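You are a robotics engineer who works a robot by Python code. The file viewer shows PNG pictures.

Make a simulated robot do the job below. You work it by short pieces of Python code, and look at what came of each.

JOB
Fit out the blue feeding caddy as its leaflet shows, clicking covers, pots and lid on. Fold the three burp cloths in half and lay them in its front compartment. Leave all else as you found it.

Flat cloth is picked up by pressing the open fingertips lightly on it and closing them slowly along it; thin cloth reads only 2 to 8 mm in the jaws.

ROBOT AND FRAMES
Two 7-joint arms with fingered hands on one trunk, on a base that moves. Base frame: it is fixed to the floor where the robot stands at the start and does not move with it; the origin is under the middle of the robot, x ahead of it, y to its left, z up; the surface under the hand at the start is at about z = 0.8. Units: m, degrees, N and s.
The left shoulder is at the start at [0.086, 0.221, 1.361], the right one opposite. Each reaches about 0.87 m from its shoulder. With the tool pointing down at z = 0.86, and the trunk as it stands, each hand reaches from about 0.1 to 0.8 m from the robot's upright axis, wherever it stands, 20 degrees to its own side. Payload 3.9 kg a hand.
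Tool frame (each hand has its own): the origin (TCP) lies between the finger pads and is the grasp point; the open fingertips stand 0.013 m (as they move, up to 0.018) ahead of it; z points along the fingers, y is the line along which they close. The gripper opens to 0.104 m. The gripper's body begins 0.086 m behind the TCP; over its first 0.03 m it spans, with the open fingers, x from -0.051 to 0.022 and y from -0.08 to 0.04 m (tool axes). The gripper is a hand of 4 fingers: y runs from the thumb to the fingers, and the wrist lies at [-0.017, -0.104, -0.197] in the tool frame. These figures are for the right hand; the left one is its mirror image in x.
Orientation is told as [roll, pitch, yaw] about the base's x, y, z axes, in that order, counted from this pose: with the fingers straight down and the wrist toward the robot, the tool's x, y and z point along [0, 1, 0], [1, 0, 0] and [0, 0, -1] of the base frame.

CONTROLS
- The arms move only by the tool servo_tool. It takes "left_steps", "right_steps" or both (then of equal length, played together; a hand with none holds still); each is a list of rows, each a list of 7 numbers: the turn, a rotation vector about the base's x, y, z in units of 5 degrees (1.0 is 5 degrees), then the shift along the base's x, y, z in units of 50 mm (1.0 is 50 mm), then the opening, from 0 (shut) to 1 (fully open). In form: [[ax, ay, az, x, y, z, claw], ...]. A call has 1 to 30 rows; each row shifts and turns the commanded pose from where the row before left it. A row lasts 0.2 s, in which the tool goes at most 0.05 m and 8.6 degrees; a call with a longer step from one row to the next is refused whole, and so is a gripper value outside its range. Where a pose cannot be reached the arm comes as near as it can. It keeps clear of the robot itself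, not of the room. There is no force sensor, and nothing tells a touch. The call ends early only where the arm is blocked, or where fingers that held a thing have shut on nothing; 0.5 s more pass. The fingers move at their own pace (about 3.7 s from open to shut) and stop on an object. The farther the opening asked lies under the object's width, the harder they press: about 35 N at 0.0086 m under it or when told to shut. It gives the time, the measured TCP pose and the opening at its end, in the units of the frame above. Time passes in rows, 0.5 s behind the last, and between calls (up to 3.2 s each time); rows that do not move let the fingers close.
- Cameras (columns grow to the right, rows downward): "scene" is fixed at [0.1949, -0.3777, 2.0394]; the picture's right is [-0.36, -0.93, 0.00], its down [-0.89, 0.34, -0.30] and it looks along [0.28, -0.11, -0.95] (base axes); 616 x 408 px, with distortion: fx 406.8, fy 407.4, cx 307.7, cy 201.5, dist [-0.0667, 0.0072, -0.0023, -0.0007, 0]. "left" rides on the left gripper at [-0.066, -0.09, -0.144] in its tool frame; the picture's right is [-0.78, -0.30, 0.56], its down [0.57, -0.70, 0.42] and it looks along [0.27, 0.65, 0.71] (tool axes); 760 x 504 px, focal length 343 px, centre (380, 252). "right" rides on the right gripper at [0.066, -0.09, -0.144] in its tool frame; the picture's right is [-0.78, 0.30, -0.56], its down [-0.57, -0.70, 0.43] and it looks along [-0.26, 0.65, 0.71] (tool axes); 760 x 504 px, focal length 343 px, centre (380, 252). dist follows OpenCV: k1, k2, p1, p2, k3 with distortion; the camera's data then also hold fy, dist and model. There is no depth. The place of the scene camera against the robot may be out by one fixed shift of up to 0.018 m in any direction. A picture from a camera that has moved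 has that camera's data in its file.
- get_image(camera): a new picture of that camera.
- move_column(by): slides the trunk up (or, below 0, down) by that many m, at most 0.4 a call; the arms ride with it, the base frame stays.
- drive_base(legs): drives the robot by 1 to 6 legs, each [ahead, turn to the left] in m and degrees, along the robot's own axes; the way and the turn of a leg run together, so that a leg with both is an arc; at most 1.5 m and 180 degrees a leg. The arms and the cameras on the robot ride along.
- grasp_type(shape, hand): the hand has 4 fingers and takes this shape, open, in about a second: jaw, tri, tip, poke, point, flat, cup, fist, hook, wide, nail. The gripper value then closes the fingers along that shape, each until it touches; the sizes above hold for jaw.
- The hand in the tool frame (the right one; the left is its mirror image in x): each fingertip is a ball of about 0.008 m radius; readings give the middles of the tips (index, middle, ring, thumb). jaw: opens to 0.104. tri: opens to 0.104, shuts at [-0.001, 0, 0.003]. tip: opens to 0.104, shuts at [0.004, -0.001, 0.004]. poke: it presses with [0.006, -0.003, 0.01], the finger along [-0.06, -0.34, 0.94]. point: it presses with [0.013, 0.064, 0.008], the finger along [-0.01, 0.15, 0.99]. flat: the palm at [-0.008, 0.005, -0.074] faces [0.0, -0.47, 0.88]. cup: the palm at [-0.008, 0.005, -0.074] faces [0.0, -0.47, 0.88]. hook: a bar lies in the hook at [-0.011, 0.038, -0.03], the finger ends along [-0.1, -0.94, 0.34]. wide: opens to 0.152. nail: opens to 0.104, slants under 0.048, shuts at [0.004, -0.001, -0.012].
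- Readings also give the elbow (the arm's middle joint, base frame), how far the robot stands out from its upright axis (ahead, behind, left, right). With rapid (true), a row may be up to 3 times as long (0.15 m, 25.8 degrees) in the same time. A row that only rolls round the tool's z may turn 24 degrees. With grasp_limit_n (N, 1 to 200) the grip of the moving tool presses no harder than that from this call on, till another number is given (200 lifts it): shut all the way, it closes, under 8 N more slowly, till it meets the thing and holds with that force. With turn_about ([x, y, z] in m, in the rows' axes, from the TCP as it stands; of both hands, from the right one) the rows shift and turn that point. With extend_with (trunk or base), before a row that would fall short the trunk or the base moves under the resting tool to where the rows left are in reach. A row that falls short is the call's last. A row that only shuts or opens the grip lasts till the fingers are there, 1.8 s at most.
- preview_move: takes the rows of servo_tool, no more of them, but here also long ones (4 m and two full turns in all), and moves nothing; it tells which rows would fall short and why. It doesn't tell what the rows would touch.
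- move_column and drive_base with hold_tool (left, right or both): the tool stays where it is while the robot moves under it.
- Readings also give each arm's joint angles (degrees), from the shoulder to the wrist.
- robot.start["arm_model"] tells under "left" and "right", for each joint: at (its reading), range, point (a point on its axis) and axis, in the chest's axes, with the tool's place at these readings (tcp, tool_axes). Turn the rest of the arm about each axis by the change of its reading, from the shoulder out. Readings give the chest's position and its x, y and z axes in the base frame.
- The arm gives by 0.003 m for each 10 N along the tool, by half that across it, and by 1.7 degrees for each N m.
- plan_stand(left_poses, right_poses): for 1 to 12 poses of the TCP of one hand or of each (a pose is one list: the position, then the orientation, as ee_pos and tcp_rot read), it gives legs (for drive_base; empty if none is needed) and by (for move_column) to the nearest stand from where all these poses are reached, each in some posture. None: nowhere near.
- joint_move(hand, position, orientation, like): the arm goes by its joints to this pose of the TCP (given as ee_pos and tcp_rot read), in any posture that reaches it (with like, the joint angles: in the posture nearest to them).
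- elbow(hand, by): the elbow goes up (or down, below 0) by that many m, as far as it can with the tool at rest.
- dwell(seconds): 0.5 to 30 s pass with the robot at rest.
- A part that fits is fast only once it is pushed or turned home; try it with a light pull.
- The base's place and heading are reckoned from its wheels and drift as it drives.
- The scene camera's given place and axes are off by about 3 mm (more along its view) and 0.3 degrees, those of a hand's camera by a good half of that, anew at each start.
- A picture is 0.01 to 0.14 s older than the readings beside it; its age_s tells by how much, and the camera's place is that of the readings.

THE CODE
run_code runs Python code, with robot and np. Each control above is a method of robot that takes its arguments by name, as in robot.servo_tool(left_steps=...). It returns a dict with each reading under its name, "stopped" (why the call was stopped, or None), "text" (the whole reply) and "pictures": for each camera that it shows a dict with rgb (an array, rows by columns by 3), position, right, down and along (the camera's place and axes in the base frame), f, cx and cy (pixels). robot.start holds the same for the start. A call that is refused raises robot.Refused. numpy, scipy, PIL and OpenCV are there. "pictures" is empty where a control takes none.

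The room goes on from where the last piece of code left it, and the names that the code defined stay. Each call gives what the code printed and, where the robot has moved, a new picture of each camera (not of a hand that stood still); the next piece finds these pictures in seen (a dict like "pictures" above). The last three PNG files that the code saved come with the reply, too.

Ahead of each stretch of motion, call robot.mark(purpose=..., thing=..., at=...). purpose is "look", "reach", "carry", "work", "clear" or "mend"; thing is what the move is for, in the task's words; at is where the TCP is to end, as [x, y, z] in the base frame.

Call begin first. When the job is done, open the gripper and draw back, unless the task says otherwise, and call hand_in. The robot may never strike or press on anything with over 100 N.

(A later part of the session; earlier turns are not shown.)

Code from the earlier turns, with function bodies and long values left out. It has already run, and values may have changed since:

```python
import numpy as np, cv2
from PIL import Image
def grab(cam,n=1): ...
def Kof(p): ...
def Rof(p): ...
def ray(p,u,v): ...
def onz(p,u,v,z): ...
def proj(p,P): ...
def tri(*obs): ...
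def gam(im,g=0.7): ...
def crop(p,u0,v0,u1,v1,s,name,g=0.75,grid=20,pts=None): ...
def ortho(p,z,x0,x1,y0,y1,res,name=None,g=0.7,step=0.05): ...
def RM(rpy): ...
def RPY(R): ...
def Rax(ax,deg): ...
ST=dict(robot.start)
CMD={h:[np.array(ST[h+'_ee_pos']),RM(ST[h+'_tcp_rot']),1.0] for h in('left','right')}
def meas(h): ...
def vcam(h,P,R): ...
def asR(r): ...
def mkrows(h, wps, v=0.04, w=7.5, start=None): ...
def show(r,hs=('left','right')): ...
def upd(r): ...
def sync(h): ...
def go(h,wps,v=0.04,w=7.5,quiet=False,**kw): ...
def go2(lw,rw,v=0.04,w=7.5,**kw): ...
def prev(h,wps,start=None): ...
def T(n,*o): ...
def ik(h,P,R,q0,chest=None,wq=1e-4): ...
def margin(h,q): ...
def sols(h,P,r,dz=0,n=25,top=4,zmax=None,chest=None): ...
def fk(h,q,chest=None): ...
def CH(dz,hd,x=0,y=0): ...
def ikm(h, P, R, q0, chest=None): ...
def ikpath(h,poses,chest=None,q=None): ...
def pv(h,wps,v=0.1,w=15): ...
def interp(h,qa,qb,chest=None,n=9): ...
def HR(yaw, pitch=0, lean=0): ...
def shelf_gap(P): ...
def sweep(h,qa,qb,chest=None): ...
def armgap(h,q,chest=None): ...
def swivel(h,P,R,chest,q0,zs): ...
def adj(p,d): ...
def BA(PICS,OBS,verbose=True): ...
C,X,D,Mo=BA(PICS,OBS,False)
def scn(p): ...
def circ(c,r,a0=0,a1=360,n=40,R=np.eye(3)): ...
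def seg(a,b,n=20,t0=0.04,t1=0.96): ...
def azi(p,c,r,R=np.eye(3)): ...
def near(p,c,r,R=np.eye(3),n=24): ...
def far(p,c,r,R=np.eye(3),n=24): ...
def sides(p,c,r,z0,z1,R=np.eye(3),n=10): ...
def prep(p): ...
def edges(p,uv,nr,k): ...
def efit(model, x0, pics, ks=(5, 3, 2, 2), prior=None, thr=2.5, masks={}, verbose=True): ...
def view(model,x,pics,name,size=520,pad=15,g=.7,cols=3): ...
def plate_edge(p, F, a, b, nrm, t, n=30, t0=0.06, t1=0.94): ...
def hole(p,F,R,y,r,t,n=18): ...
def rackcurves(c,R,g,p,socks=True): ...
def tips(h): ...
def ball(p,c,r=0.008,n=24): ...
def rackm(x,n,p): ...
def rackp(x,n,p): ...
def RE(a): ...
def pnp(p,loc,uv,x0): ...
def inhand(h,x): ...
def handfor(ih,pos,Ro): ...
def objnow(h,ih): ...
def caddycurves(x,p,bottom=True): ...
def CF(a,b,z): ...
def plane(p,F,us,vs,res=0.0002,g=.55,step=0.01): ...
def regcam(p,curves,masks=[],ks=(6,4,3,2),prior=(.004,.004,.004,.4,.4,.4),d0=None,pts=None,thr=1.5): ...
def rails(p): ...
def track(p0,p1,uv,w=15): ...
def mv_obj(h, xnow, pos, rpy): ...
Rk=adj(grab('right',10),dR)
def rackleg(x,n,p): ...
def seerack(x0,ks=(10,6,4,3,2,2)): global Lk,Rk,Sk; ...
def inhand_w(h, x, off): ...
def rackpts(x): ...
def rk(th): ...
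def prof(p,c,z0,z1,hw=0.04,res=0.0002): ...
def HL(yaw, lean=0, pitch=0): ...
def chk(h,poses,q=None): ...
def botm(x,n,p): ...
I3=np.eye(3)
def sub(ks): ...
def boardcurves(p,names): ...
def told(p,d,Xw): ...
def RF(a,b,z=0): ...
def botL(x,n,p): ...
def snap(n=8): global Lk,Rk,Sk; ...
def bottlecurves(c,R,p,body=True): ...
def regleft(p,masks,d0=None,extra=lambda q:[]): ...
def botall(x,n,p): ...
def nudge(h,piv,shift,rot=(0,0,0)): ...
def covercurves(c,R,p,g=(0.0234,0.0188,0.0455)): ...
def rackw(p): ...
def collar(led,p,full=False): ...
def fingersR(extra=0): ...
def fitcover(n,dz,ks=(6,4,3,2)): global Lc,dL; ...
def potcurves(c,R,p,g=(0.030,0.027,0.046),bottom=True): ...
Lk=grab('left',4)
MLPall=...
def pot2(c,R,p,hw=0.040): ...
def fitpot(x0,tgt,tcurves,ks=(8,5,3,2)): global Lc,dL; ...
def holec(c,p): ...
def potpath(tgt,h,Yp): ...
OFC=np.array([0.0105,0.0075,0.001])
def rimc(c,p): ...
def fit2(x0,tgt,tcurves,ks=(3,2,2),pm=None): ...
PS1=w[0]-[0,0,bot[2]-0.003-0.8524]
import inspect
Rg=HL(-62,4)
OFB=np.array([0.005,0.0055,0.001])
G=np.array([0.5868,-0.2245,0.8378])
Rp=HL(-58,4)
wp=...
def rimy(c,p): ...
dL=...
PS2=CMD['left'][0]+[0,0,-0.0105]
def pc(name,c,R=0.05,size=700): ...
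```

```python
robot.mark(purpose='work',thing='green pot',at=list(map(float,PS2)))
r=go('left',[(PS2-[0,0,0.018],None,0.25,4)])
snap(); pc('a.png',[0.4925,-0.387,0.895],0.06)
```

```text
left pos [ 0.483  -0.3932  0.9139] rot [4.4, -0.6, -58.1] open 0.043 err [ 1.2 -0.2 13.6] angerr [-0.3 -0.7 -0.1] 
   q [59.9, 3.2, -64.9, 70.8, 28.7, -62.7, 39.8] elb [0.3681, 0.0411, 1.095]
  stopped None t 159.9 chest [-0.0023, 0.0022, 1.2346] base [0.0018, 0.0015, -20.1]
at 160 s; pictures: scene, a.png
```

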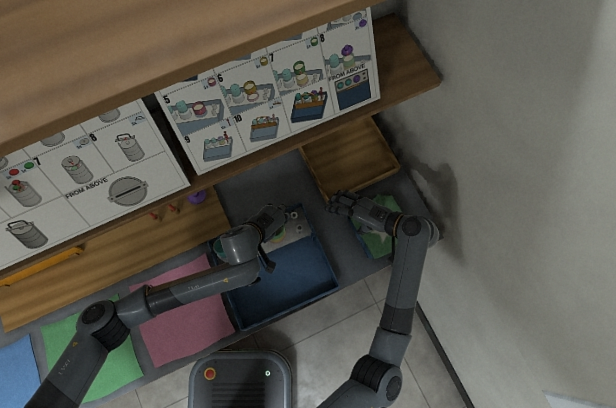

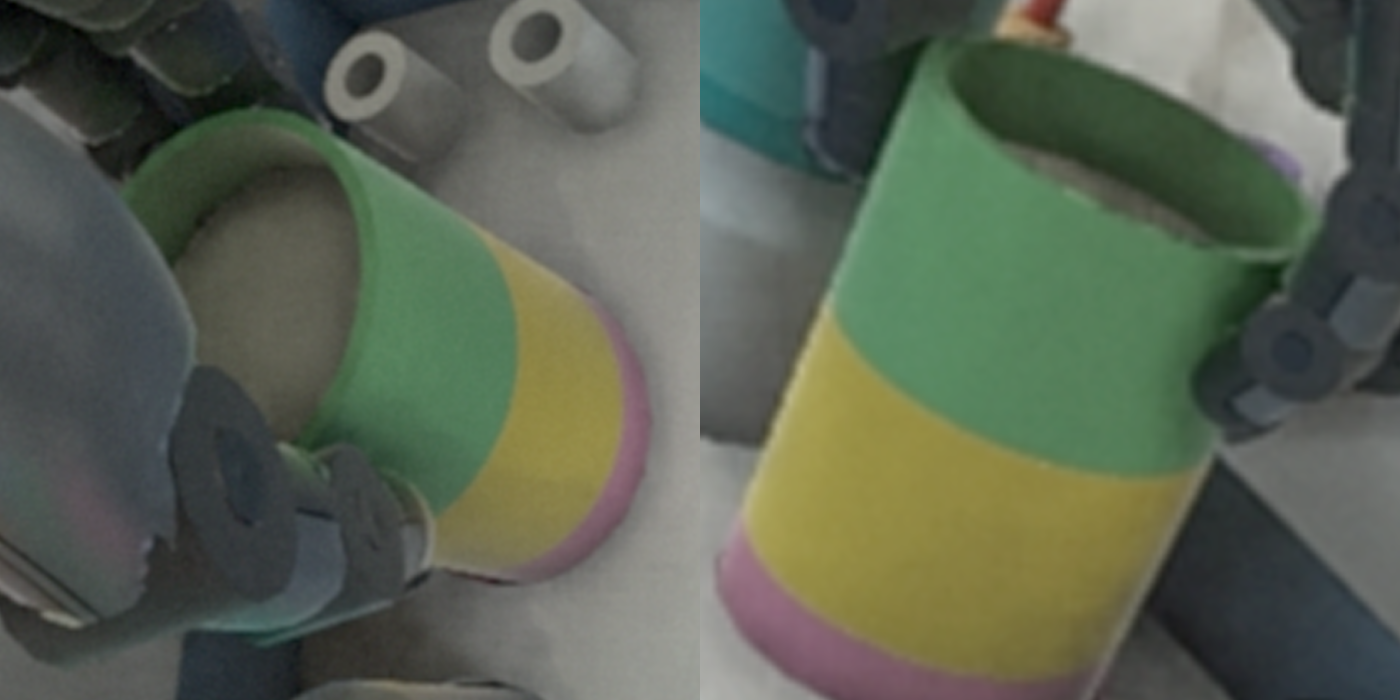

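```python
r=go('left',[(PS2+[0,0,0.004],None,0.25,3)])
snap(); pc('a.png',[0.4925,-0.387,0.895],0.06)
```

```text
left pos [ 0.4829 -0.393   0.922 ] rot [4.1, 0.1, -58.0] open 0.0428 err [ 1.1  0.  -0.3] angerr [ 0.1 -0.  -0. ] 
   q [60.3, 3.8, -63.9, 72.5, 29.6, -64.7, 39.6] elb [0.371, 0.042, 1.0969]
  stopped None t 161.1 chest [0.0003, -0.0004, 1.2339] base [0.0018, 0.0015, -20.1]
at 161 s; pictures: scene, left, a.png
```

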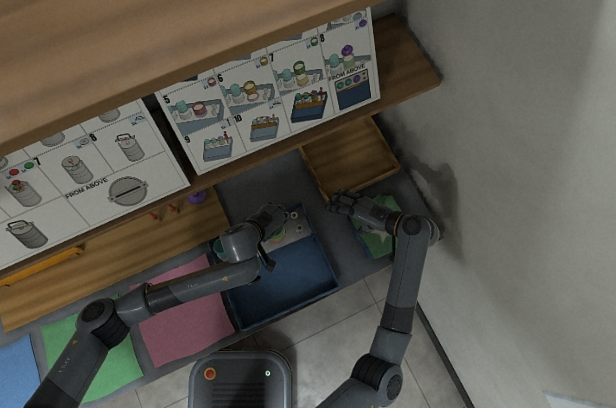

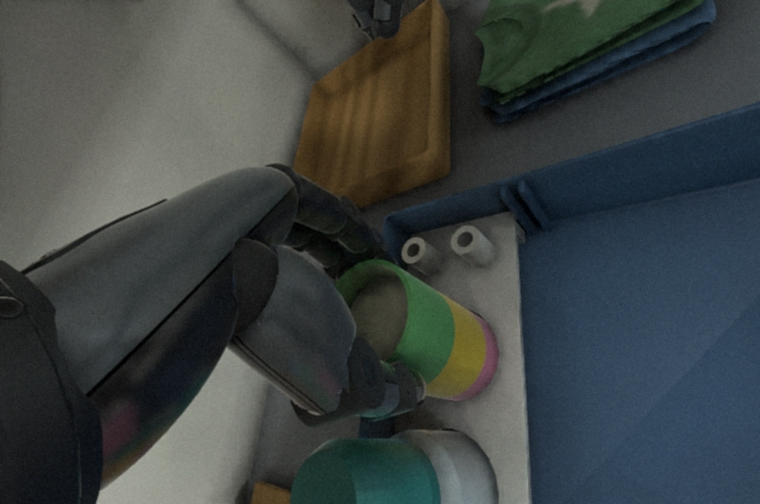

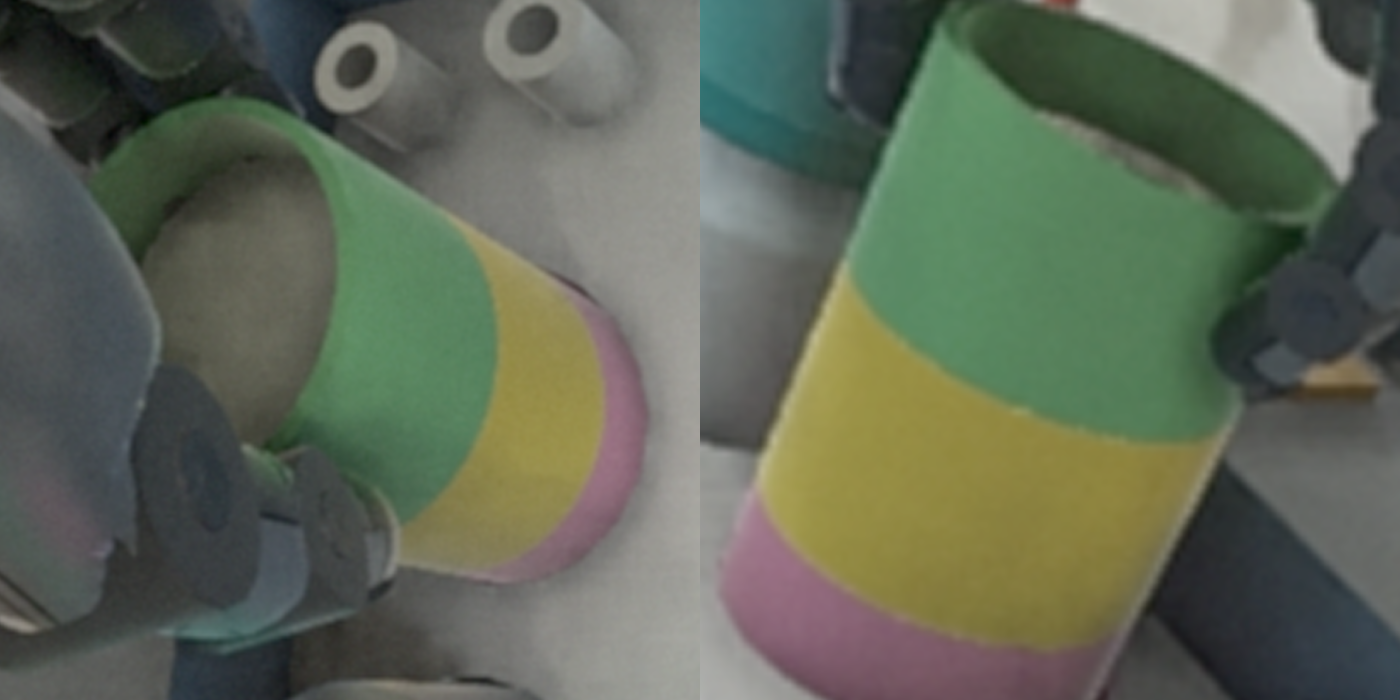

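```python
def cropat(p,c,R,size=450,g=.7,pts=None):
    uv=proj(p,np.array([c]))[0]; d=(np.array(c)-p['position'])@p['along']; h=R*p['f']/d; s=size/2/h
    M=np.array([[s,0,size/2-s*uv[0]],[0,s,size/2-s*uv[1]]]); im=cv2.warpAffine(gam(p['rgb'],g),M,(size,size),flags=cv2.INTER_CUBIC)
    if pts is not None:
        for q in proj(p,pts)@M[:,:2].T+M[:,2]:
            if abs(q).max()<1e4: cv2.circle(im,(int(q[0]*16),int(q[1]*16)),16,(255,0,0),-1,cv2.LINE_AA,4)
    return im
def mosaic(ims,name,cols=4):
    ims=list(ims)
    while len(ims)%cols: ims.append(np.zeros_like(ims[0]))
    Image.fromarray(np.vstack([np.hstack(ims[i:i+cols]) for i in range(0,len(ims),cols)])).save(name)
ims=[]
for k,p in C.items():
    im=cropat(p,[0.7013,-0.1925,0.828],0.055,400); cv2.putText(im,k,(5,20),0,.7,(255,255,0),2); ims.append(im)
mosaic(ims,'a.png')
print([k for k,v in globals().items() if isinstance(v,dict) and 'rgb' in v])
```

```text
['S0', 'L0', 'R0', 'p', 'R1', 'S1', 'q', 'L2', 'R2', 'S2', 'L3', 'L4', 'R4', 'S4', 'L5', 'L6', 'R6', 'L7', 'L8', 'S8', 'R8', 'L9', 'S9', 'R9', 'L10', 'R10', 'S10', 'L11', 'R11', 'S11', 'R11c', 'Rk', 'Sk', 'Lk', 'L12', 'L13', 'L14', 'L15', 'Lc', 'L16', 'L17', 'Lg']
at 161 s; pictures: a.png
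```

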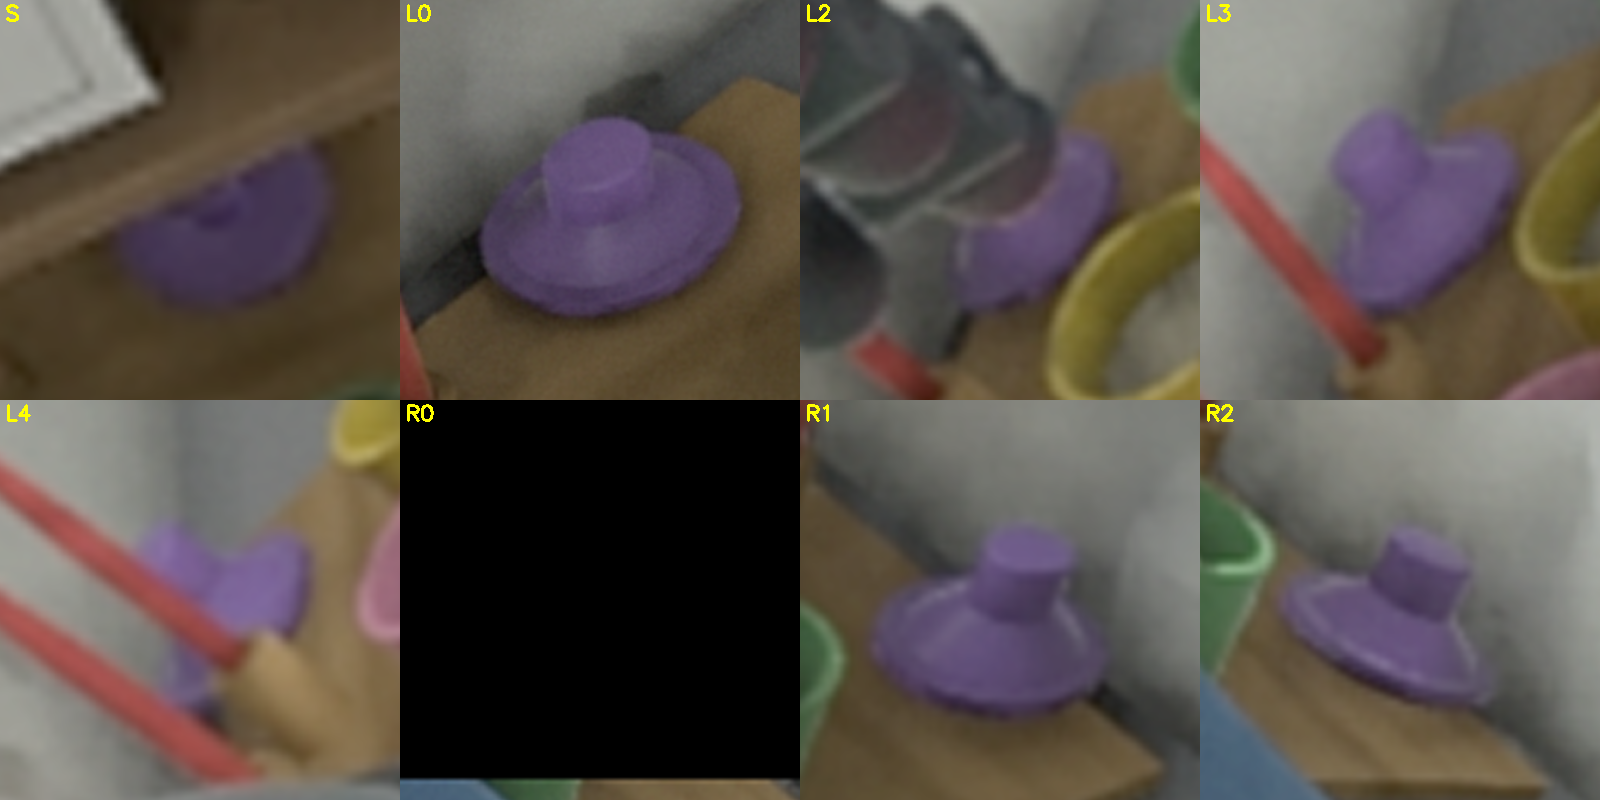

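```python
def lidcurves(c,R,p,g,full=True):
    # c: middle of the knob's top ; g: knob r, knob height, brim top depth, brim bottom depth, brim r
    rk,hk,h1,h2,rb=g; Z=lambda z:np.array(c)-R[:,2]*z
    cs=[far(p,Z(0),rk,R,12),near(p,Z(0),rk,R,10),near(p,Z(hk),rk,R,10),near(p,Z(h2),rb,R,20)]+sides(p,c,rk,-0.002,-hk+0.002,R,5)
    a,_=azi(p,c,rb)
    if full: cs+=[circ(Z(h1),rb,a+85,a+125,8,R) if False else far(p,Z(h1),rb,R,24)[:7],far(p,Z(h1),rb,R,24)[-7:]]
    return cs
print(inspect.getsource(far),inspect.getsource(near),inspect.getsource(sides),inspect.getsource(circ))
m=lambda x,n,p: lidcurves(x[:3],I3,p,x[3:8])
pics={k:C[k] for k in('L0','R1','R2','L3')}
xl=efit(m,[0.7013,-0.1925,0.845,0.011,0.015,0.027,0.030,0.030],pics,ks=(3,2,2),prior=np.array([.003,.003,.003,.002,.003,.003,.003,.001]),thr=1.5)
print(xl); view(m,xl,pics,'a.png',size=450,pad=8,cols=4)
```

```text
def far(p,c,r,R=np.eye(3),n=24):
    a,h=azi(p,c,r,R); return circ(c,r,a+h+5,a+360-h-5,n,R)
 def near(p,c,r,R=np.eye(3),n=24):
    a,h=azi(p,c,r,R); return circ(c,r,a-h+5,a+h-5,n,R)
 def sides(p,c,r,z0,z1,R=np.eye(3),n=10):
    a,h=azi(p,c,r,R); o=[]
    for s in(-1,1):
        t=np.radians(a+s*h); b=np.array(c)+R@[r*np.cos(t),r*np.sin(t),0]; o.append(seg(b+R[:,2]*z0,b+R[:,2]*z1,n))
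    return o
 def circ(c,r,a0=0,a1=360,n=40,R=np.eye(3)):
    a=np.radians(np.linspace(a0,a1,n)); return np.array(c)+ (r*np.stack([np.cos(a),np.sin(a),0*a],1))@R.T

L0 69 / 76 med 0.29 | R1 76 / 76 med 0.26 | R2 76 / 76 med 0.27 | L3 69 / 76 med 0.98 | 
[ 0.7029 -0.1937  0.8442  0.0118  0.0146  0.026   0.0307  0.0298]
at 161 s; pictures: a.png
```

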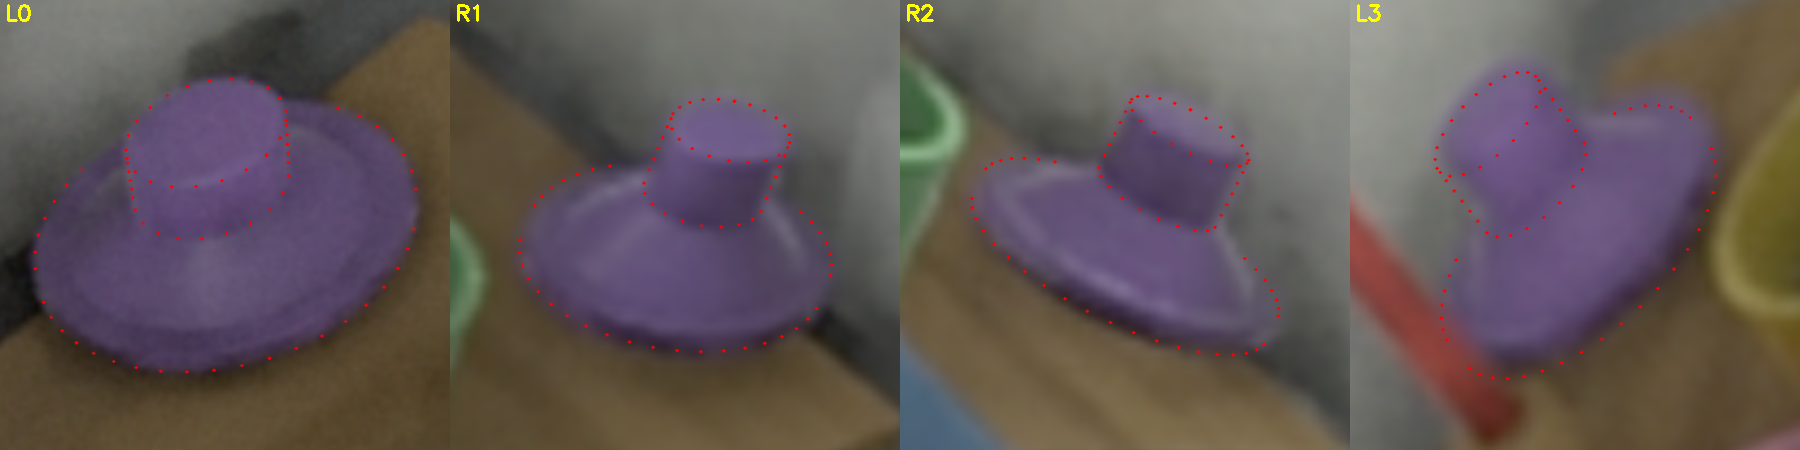

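```python
def toolfromcam(p,h='left'):
    P,R=meas('left'); 
    A=np.stack([Lk['right'],Lk['down'],Lk['along']],1); Rc=R.T@A; pc_=R.T@(np.array(Lk['position'])-P)
    B=np.stack([p['right'],p['down'],p['along']],1); Rt=B@Rc.T; return np.array(p['position'])-Rt@pc_,Rt
def toolplane(p,P,R,ax,val,r1,r2,res=0.0005):
    o=[i for i in range(3) if i!=ax]
    a=np.arange(*r1,res); b=np.arange(*r2,res); A,B=np.meshgrid(a,b); T=np.zeros((A.size,3)); T[:,ax]=val; T[:,o[0]]=A.ravel(); T[:,o[1]]=B.ravel()
    W=P+T@R.T; uv=proj(p,W).astype(np.float32)
    im=cv2.remap(gam(p['rgb'],.6),uv[:,0].reshape(A.shape),uv[:,1].reshape(A.shape),cv2.INTER_CUBIC)
    for u in np.arange(np.ceil(r1[0]/.02)*.02,r1[1],.02):
        for v in np.arange(np.ceil(r2[0]/.02)*.02,r2[1],.02):
            cv2.drawMarker(im,(int((u-r1[0])/res),int((v-r2[0])/res)),(255,255,0),0,5,1)
        cv2.putText(im,'%d'%round(u*1000),(int((u-r1[0])/res)-12,12),0,.4,(255,0,0),1)
    for v in np.arange(np.ceil(r2[0]/.02)*.02,r2[1],.02): cv2.putText(im,'%d'%round(v*1000),(0,int((v-r2[0])/res)+4),0,.4,(255,0,0),1)
    return im
P,R=meas('left')
ims=[toolplane(Rk,P+OFC,R,0,0.01,(-0.16,0.1),(-0.26,0.03))]
for n in (8,9,10,11):
    Pt,Rt=toolfromcam(globals()['L%d'%n]); p=globals()['R%d'%n]
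    print(n,Pt,RPY(Rt),(Rt.T@(p['position']-Pt)).round(3))
    ims.append(toolplane(p,Pt+OFC,Rt,0,0.01,(-0.16,0.1),(-0.26,0.03)))
print((R.T@(Rk['position']-P)).round(3))
mosaic(ims,'a.png',3)
```

```text
8 [0.5604 0.3204 0.8358] [ -0.0701   0.0221 -85.7347] [-0.342  0.922 -0.205]
9 [0.4852 0.3001 0.8834] [ -7.3631  -6.652  -74.6738] [-0.438  0.853 -0.003]
10 [ 0.4456 -0.029   0.9276] [-10.1239 -23.5404 -73.5185] [-0.299  0.528  0.162]
11 [ 0.4891 -0.3552  0.8978] [-11.1286 -25.3664 -72.4727] [-0.279  0.239  0.009]
[-0.28   0.093 -0.142]
at 161 s; pictures: a.png
```

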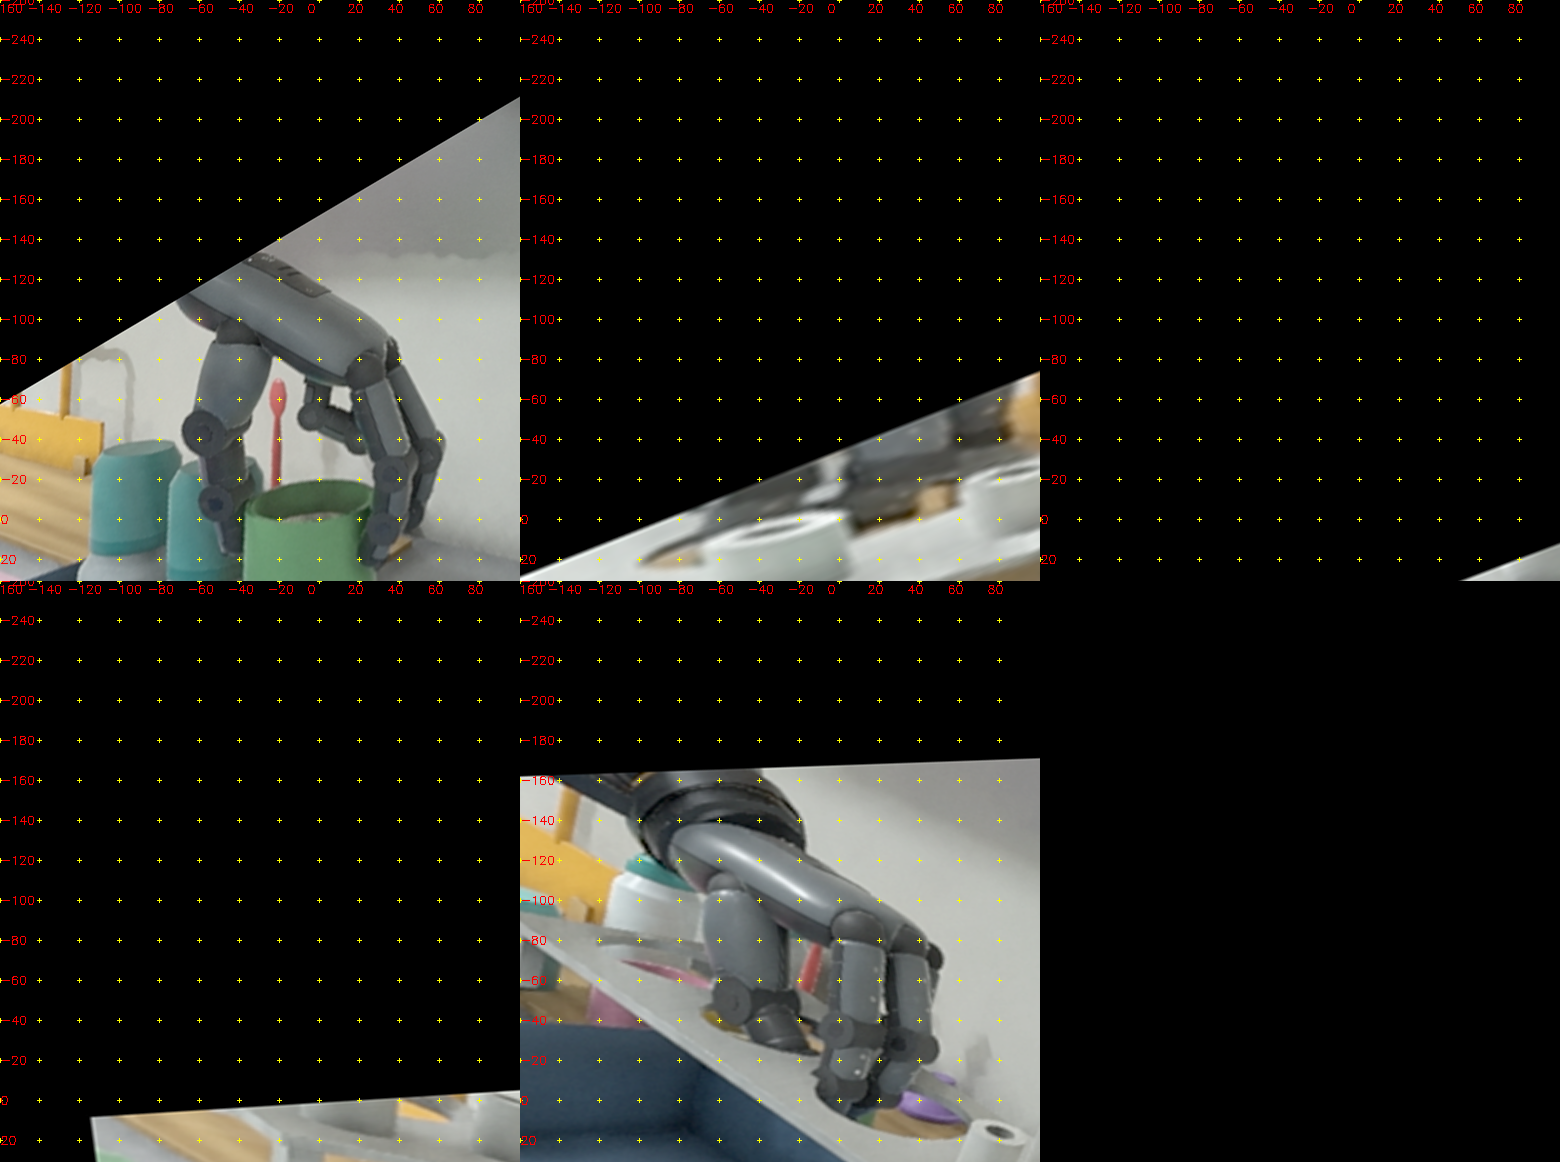

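```python
LID=xl[:3].copy(); LG=xl[3:8].copy()
Rl=HL(-72,23)
GL=LID+[0,0,-0.0052]-Rl@[0.0015,0,0.0026]-OFB
print(GL, Rl.round(2))
hov=GL+[-0.014,-0.004,0.026]
wp=[(PS2+[0.003,0,0.05],Rp,0.62),([0.555,-0.35,0.967],HL(-63,10),0.45),([0.63,-0.255,0.925],HL(-70,20),0.42),(hov,Rl,0.42)]
chk('left',wp+[(GL,Rl)])
def handpts(o=0.04):
    t=o/2+0.008
    S=[((-0.012,0.035,-0.075),.012),((-0.011,0.028+t*.6,-0.03),.011),((-0.009,t,0.004),.008),((0.012,0.037,-0.075),.012),((0.012,0.028+t*.6,-0.028),.011),((0.011,t,0.004),.008),
       ((0.039,0.033,-0.075),.012),((0.034,0.014,-0.033),.010),((0.031,-0.011,-0.042),.009),((0.001,-t,0.003),.008),((0,-0.028-t*.55,-0.04),.014),((0,-0.04,-0.075),.018),
       ((0.036,-0.05,-0.118),.013),((0.017,-0.05,-0.118),.013),((0,-0.05,-0.118),.013),((0.037,-0.01,-0.1),.014),((-0.066,-0.09,-0.144),.025),((-0.03,-0.08,-0.145),.015)]
    ax=np.array([0,0.66,0.75]); e1=np.array([1,0,0.]); e2=np.cross(ax,e1)
    for c in (0,-0.025):
        for a in np.radians(np.arange(0,360,30)): S.append((tuple(np.array([0.017,-0.058,-0.14])+c*ax+0.03*(np.cos(a)*e1+np.sin(a)*e2)),.006))
    return np.array([s[0] for s in S]),np.array([s[1] for s in S])
def spoonpts(c,top=0.949):
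    P=[[c[0],c[1],z] for z in np.arange(top-0.11,top-0.03,0.005)]; r=[0.005]*len(P)
    for dz,w in((-0.005,0.002),(-0.011,0.005),(-0.017,0.006),(-0.025,0.004)):
        for s in(-1,1): P.append([c[0],c[1]+s*w,top+dz]); r.append(0.005)
    return np.array(P),np.array(r)
def clear(P,R,o=0.04,obs=((0.674,-0.120),(0.669,-0.060))):
    H,r=handpts(o); W=np.array(P)+H@R.T; wall=((0.722-0.082*W[:,1]-W[:,0])*0.9967-r)
    out=['wall %.4f(%d)'%(wall.min(),wall.argmin())]
    for c in obs:
        S,rs=spoonpts(c); D=np.linalg.norm(W[:,None]-S[None],axis=2)-r[:,None]-rs[None]; out.append('spoon %.4f(%d)'%(D.min(),np.unravel_index(D.argmin(),D.shape)[0]))
    return out
for yw in(-80,-72,-65):
    for ln in(20,23,26):
        R=HL(yw,ln); print(yw,ln,clear(LID+[0,0,-0.0052]-R@[0.0015,0,0.0026],R))
print(clear(hov+OFB,Rl))
```

```text
[ 0.6956 -0.1999  0.8399] [[ 0.88  0.31  0.37]
 [ 0.28 -0.95  0.12]
 [ 0.39  0.   -0.92]]
   [ 0.485 -0.393  0.968] err 0.000 m28 [ 63.   5. -61.  76.  32. -70.  39.] elb [0.38 0.04 1.11] shelf 0.074 wall 0.210
   [ 0.555 -0.35   0.967] err 0.000 m36 [ 64.  13. -60.  76.  36. -66.  27.] elb [0.4  0.07 1.12] shelf 0.028 wall 0.145
   [ 0.63  -0.255  0.925] err 0.000 m50 [ 57.  27. -62.  83.  34. -56.  14.] elb [0.42 0.15 1.11] shelf 0.063 wall 0.079
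   [ 0.682 -0.204  0.866] err 0.000 m53 [ 53.  30. -64.  75.  35. -44.   6.] elb [0.41 0.17 1.1 ] shelf 0.116 wall 0.027
   [ 0.696 -0.2    0.84 ] err 0.000 m51 [ 53.  28. -65.  68.  36. -40.   3.] elb [0.41 0.16 1.09] shelf 0.123 wall 0.013
-80 20 ['wall 0.0053(7)', 'spoon 0.0089(27)', 'spoon 0.0451(39)']
-80 23 ['wall 0.0076(7)', 'spoon 0.0121(28)', 'spoon 0.0474(39)']
-80 26 ['wall 0.0100(7)', 'spoon 0.0132(28)', 'spoon 0.0502(39)']
-72 20 ['wall 0.0038(7)', 'spoon 0.0140(28)', 'spoon 0.0543(40)']
-72 23 ['wall 0.0061(7)', 'spoon 0.0163(28)', 'spoon 0.0573(40)']
-72 26 ['wall 0.0084(7)', 'spoon 0.0188(12)', 'spoon 0.0600(28)']
-65 20 ['wall 0.0028(7)', 'spoon 0.0182(12)', 'spoon 0.0608(28)']
-65 23 ['wall 0.0050(7)', 'spoon 0.0207(12)', 'spoon 0.0642(28)']
-65 26 ['wall 0.0072(7)', 'spoon 0.0239(12)', 'spoon 0.0679(28)']
['wall 0.0203(7)', 'spoon 0.0258(10)', 'spoon 0.0762(28)']
at 161 s; pictures: none, as the robot has not moved
```

```python
Rl=HL(-75,23.5)
GL=LID+[0,0,-0.0052]-Rl@[0.0015,0,0.0026]-OFB; hov=GL+[-0.014,-0.003,0.026]
robot.mark(purpose='clear',thing='green pot',at=list(map(float,PS2+[0,0,0.05])))
go('left',[(PS2-[0,0,0.003],None,0.25,1),(None,None,0.25,1),(None,None,0.64,1),(PS2+[0,0,0.022],None,0.64,1),(PS2+[0.003,0,0.05],None,0.64,1)],quiet=True)
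robot.mark(purpose='reach',thing='purple lid',at=list(map(float,GL)))
r=go('left',[([0.555,-0.35,0.967],HL(-63,10),0.45),([0.63,-0.255,0.925],HL(-71,20),0.42),(hov+[-0.012,-0.008,0.012],Rl,0.42),(hov,Rl,0.42,1)])
snap(); Image.fromarray(gam(Rk['rgb'],.75)).save('b.png'); Image.fromarray(gam(Lk['rgb'],.7)).save('c.png')
```

```text
left pos [ 0.6837 -0.2028  0.8653] rot [23.3, -0.1, -74.9] open 0.0428 err [ 2.1  0.  -0.5] angerr [-0.1  0.2  0.1] 
   q [53.2, 30.8, -64.3, 75.0, 37.8, -42.4, 1.4] elb [0.4111, 0.177, 1.1001]
  stopped None t 165.7 chest [0.0003, -0.0005, 1.2344] base [0.0018, 0.0015, -20.1]
at 166 s; pictures: scene, left, b.png, c.png
```

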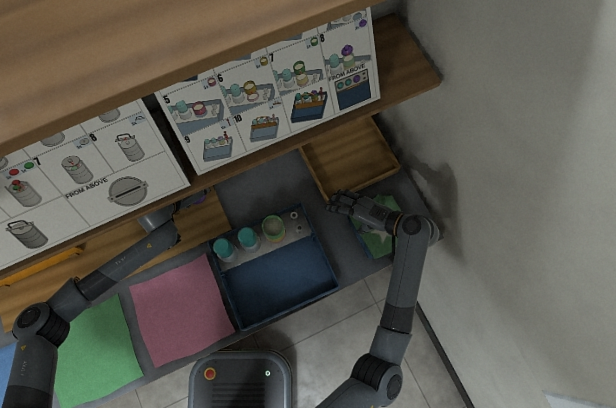

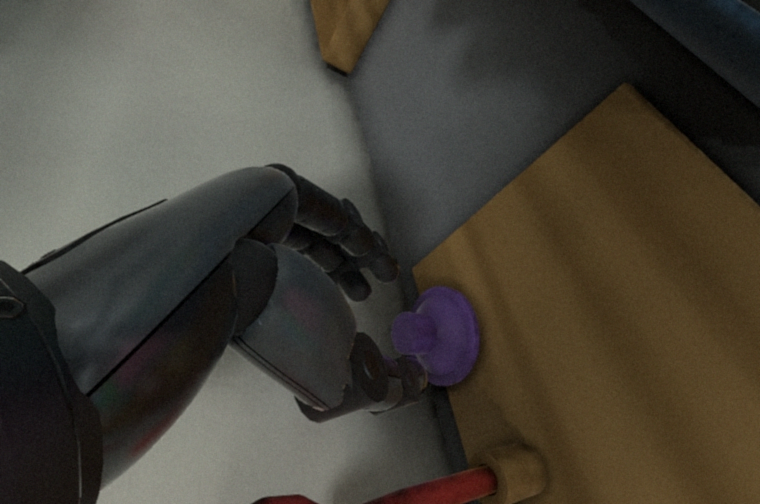

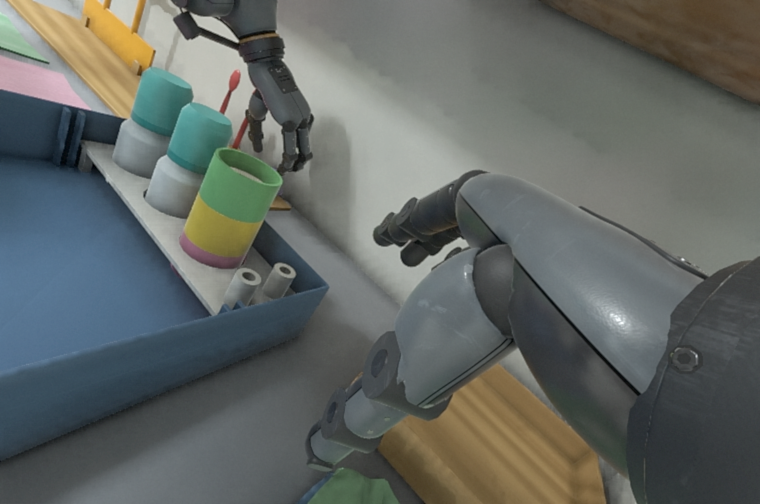

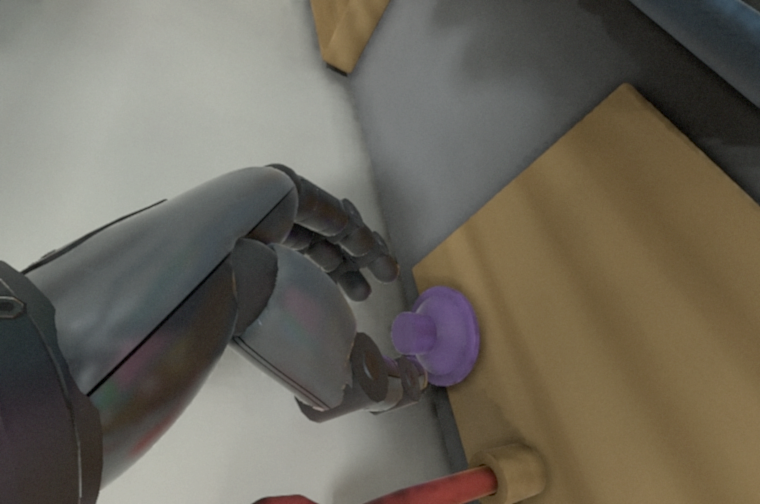

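```python
Lk=grab('left',10); L20=Lk
m=lambda x,n,p: lidcurves(x[:3],I3,p,x[3:8])
MT=np.array([[330,335],[372,333],[385,358],[418,360],[430,380],[425,400],[330,430]])
for zp in (0.0007,0.005):
    xt=efit(m,np.r_[LID-OFB+[0,0,0.001],LG],dict(L=Lk),ks=(8,5,3,2),prior=np.array([.005,.005,zp,.001,.001,.001,.001,.0002]),thr=1.5,masks=dict(L=[MT]))
    print(xt, LID-xt[:3])
view(m,xt,dict(L=Lk),'a.png',size=700,pad=30)
T=tips('left'); print(T)
mosaic([cropat(Lk,T[[0,1,3]].mean(0),0.05,700,.6,T),cropat(Rk,T[[0,1,3]].mean(0)+[0,0.02,0.04],0.1,700,.6,T+OFB)],'b.png',2)
```

```text
L 61 / 76 med 0.25 | 
[ 0.695  -0.2018  0.8443  0.0121  0.0143  0.0255  0.0299  0.0298] [ 0.0079  0.0081 -0.    ]
L 61 / 76 med 0.25 | 
[ 0.695  -0.2018  0.8443  0.0121  0.0143  0.0256  0.0299  0.0298] [ 0.0079  0.0081 -0.0001]
[[ 0.6843 -0.2318  0.858 ]
 [ 0.7029 -0.2287  0.8661]
 [ 0.6883 -0.1944  0.9266]
 [ 0.677  -0.1721  0.8629]]
at 166 s; pictures: a.png, b.png
```

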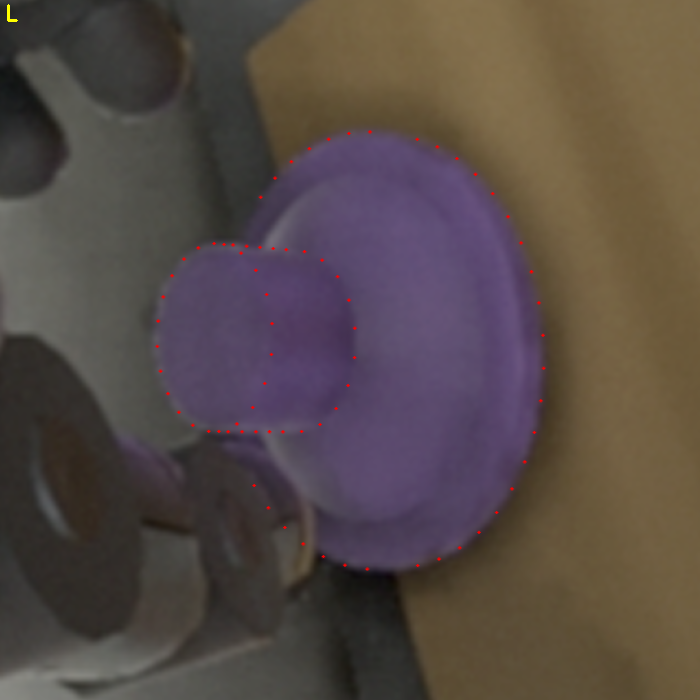

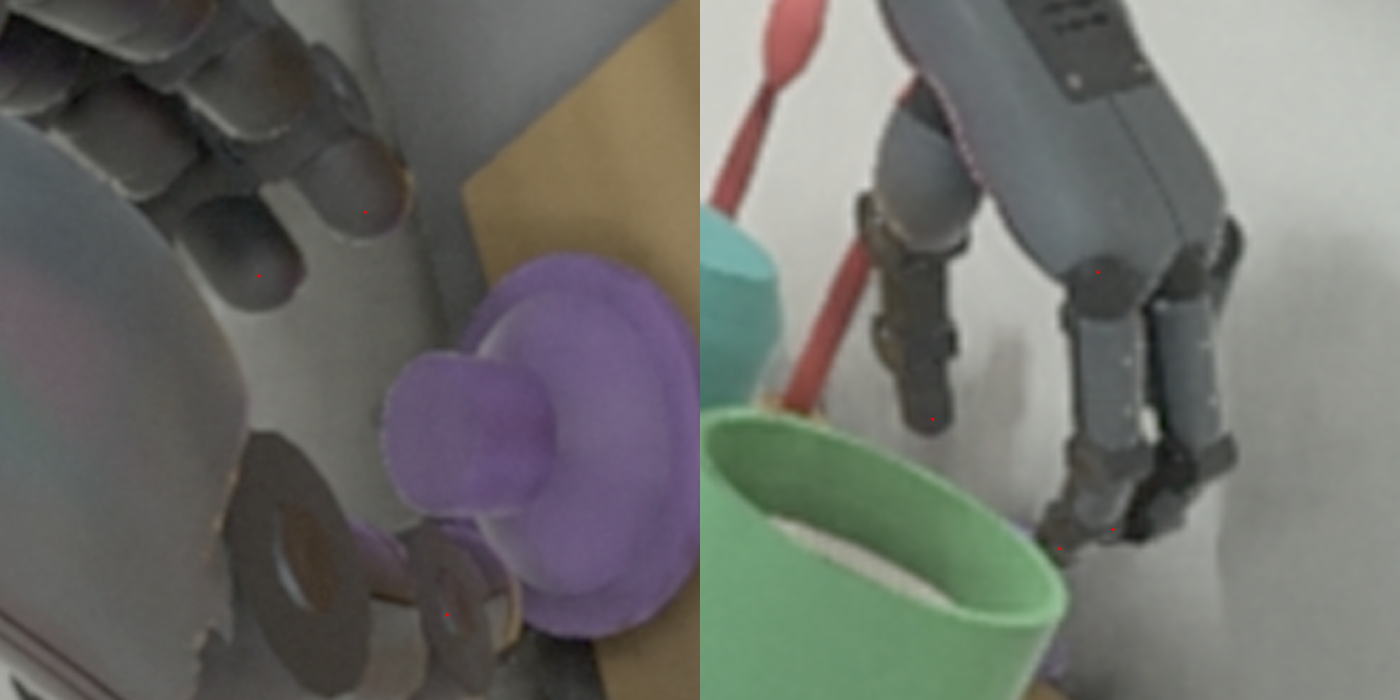

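```python
LG=xt[3:8].copy()
GL=xt[:3]+[0,0,-0.0062]-Rl@[0.0015,0,0.0026]-[0.0018,0,0]; print(GL)
r=go('left',[(GL+[-0.004,0,0.010],Rl,0.42,1),(GL,Rl,0.42,2),(None,None,0.0,1),(None,None,0.0,1)],grasp_limit_n=12)
print(ST['left_fingertips'])
snap(); T=tips('left')
mosaic([cropat(Lk,T[[0,1,3]].mean(0),0.05,700,.6,T),cropat(Rk,T[[0,1,3]].mean(0)+[0,0.02,0.04],0.1,700,.6,T+OFB)],'b.png',2)
```

```text
[ 0.6908 -0.2024  0.8399]
left pos [ 0.6923 -0.2028  0.8401] rot [23.3, -0.1, -74.8] open 0.0212 err [ 1.5 -0.4  0.2] angerr [-0.1  0.2  0.2] 
   q [52.9, 28.0, -65.2, 68.8, 38.0, -38.6, -0.3] elb [0.407, 0.165, 1.0931]
  stopped None t 168.3 chest [0.0002, -0.0002, 1.2344] base [0.0018, 0.0015, -20.1]
[[-0.008, 0.0157, 0.0037], [0.0109, 0.0168, 0.0036], [0.0304, -0.0056, -0.0579], [0.0, -0.0225, 0.0023]]
at 168 s; pictures: scene, left, b.png
```

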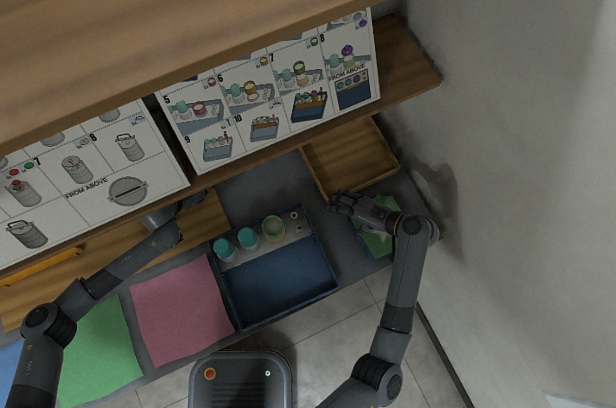

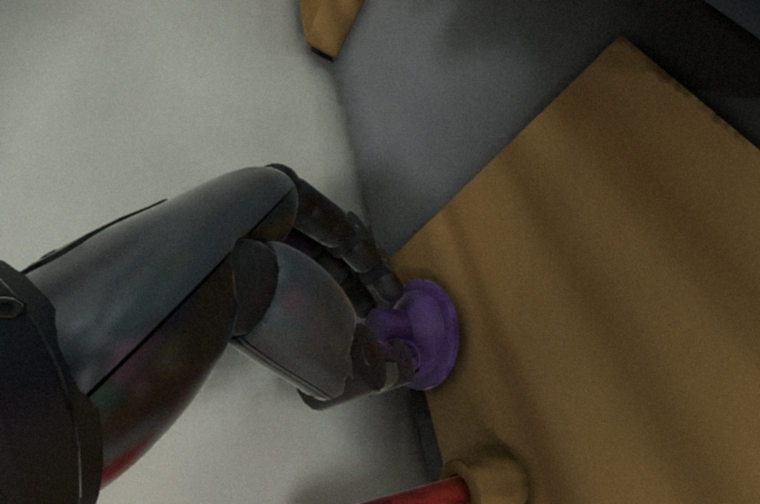

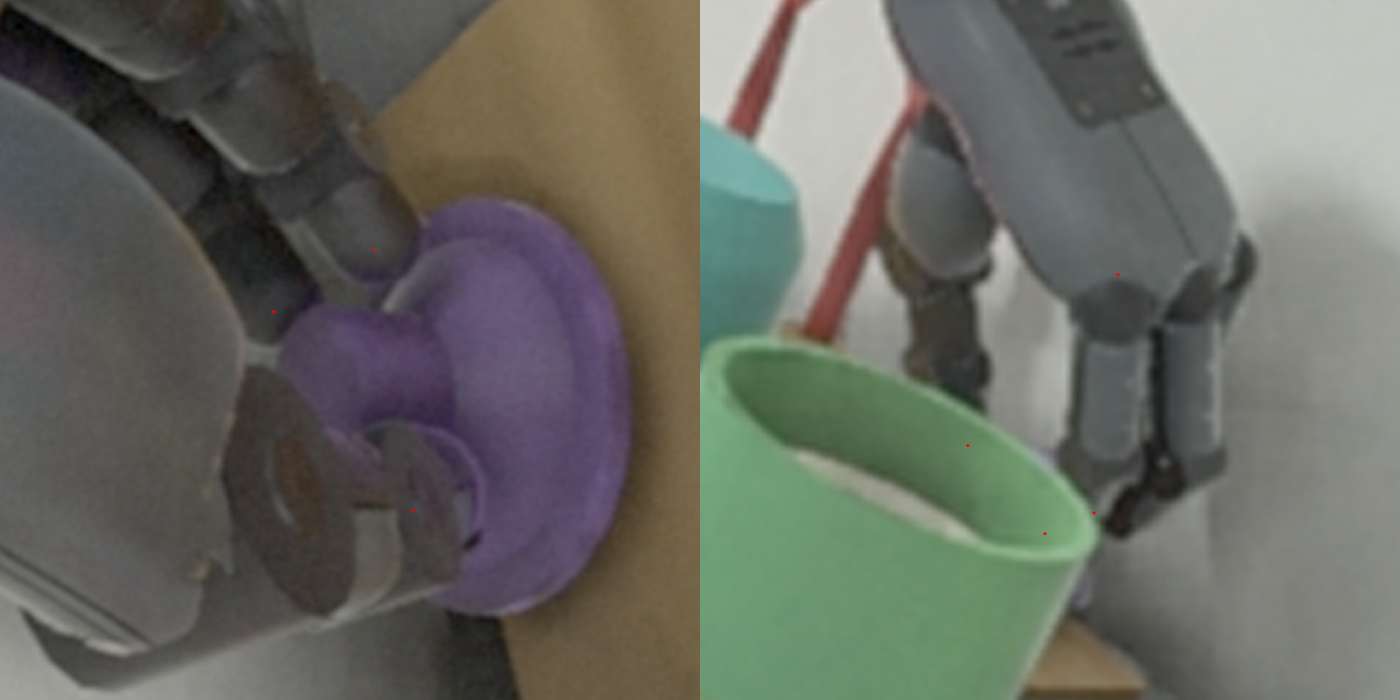

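```python
Lk=grab('left',10); L21=Lk
MT=np.array([[300,230],[370,250],[404,280],[400,301],[385,303],[368,318],[372,335],[386,341],[405,338],[420,352],[416,385],[400,395],[300,420]])
m=lambda x,n,p: lidcurves(x[:3],RE([x[3],x[4],0]),p,LG)
x1=efit(m,np.r_[xt[:3]+[-0.001,0.003,0],0,0],dict(L=Lk),ks=(5,3,2,2),prior=np.array([.005,.005,.003,8,8]),thr=1.2,masks=dict(L=[MT]))
print(x1); view(m,x1,dict(L=Lk),'a.png',size=700,pad=20)
Ro=RE([x1[3],x1[4],0]); Q=(tips('left')-x1[:3])@Ro; print(Q,np.linalg.norm(Q[:,:2],axis=1))
print(ST['left_opening'])
```

```text
L 37 / 76 med 0.22 | 
[ 0.696  -0.1994  0.8435  0.2812  1.045 ]
[[-0.0051 -0.0202 -0.01  ]
 [ 0.0118 -0.0167 -0.0021]
 [-0.0015  0.0037  0.0617]
 [-0.0086  0.0185 -0.0058]] [0.0208 0.0204 0.004  0.0204]
0.0212
at 168 s; pictures: a.png
```

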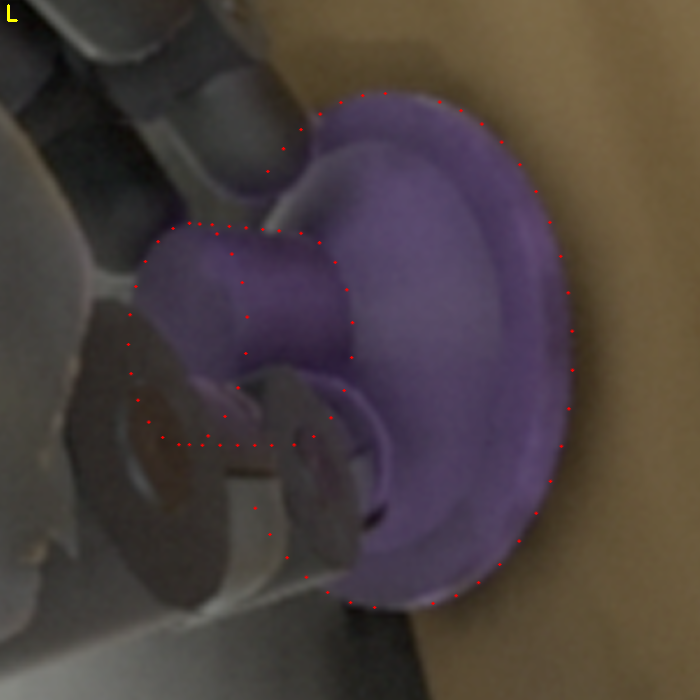

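```python
IHL=inhand('left',np.r_[x1,0])
robot.mark(purpose='carry',thing='purple lid',at=[0.482,-0.393,0.96])
r=go('left',[(GL+[-0.003,0,0.008],Rl,0,1),(GL+[-0.022,-0.008,0.025],Rl,0,1)])
print(ST['left_fingertips'])
Lk=grab('left',10)
x2=efit(m,objnow('left',IHL)[:5],dict(L=Lk),ks=(5,3,2,2),prior=np.array([.005,.005,.003,8,8]),thr=1.2,masks=dict(L=[MT]))
print(x2,objnow('left',IHL)); view(m,x2,dict(L=Lk),'a.png',size=700,pad=20)
```

```text
left pos [ 0.6694 -0.21    0.8651] rot [23.5, 0.1, -74.8] open 0.0206 err [0.6 0.4 0.2] angerr [0.1 0.  0.2] 
   q [52.2, 30.1, -64.1, 76.8, 34.8, -44.1, 3.6] elb [0.4078, 0.1762, 1.095]
  stopped None t 169.1 chest [-0.0007, -0.0001, 1.2345] base [0.0018, 0.0015, -20.1]
[[-0.008, 0.0157, 0.0037], [0.0109, 0.018, 0.0043], [0.0304, -0.0056, -0.0579], [0.0, -0.0225, 0.0023]]
L 38 / 76 med 0.25 | 
[ 0.6743 -0.2068  0.8679  1.4086  0.4744] [ 0.6731 -0.2066  0.8686  0.5267  0.9044  0.0042]
at 169 s; pictures: scene, left, a.png
```

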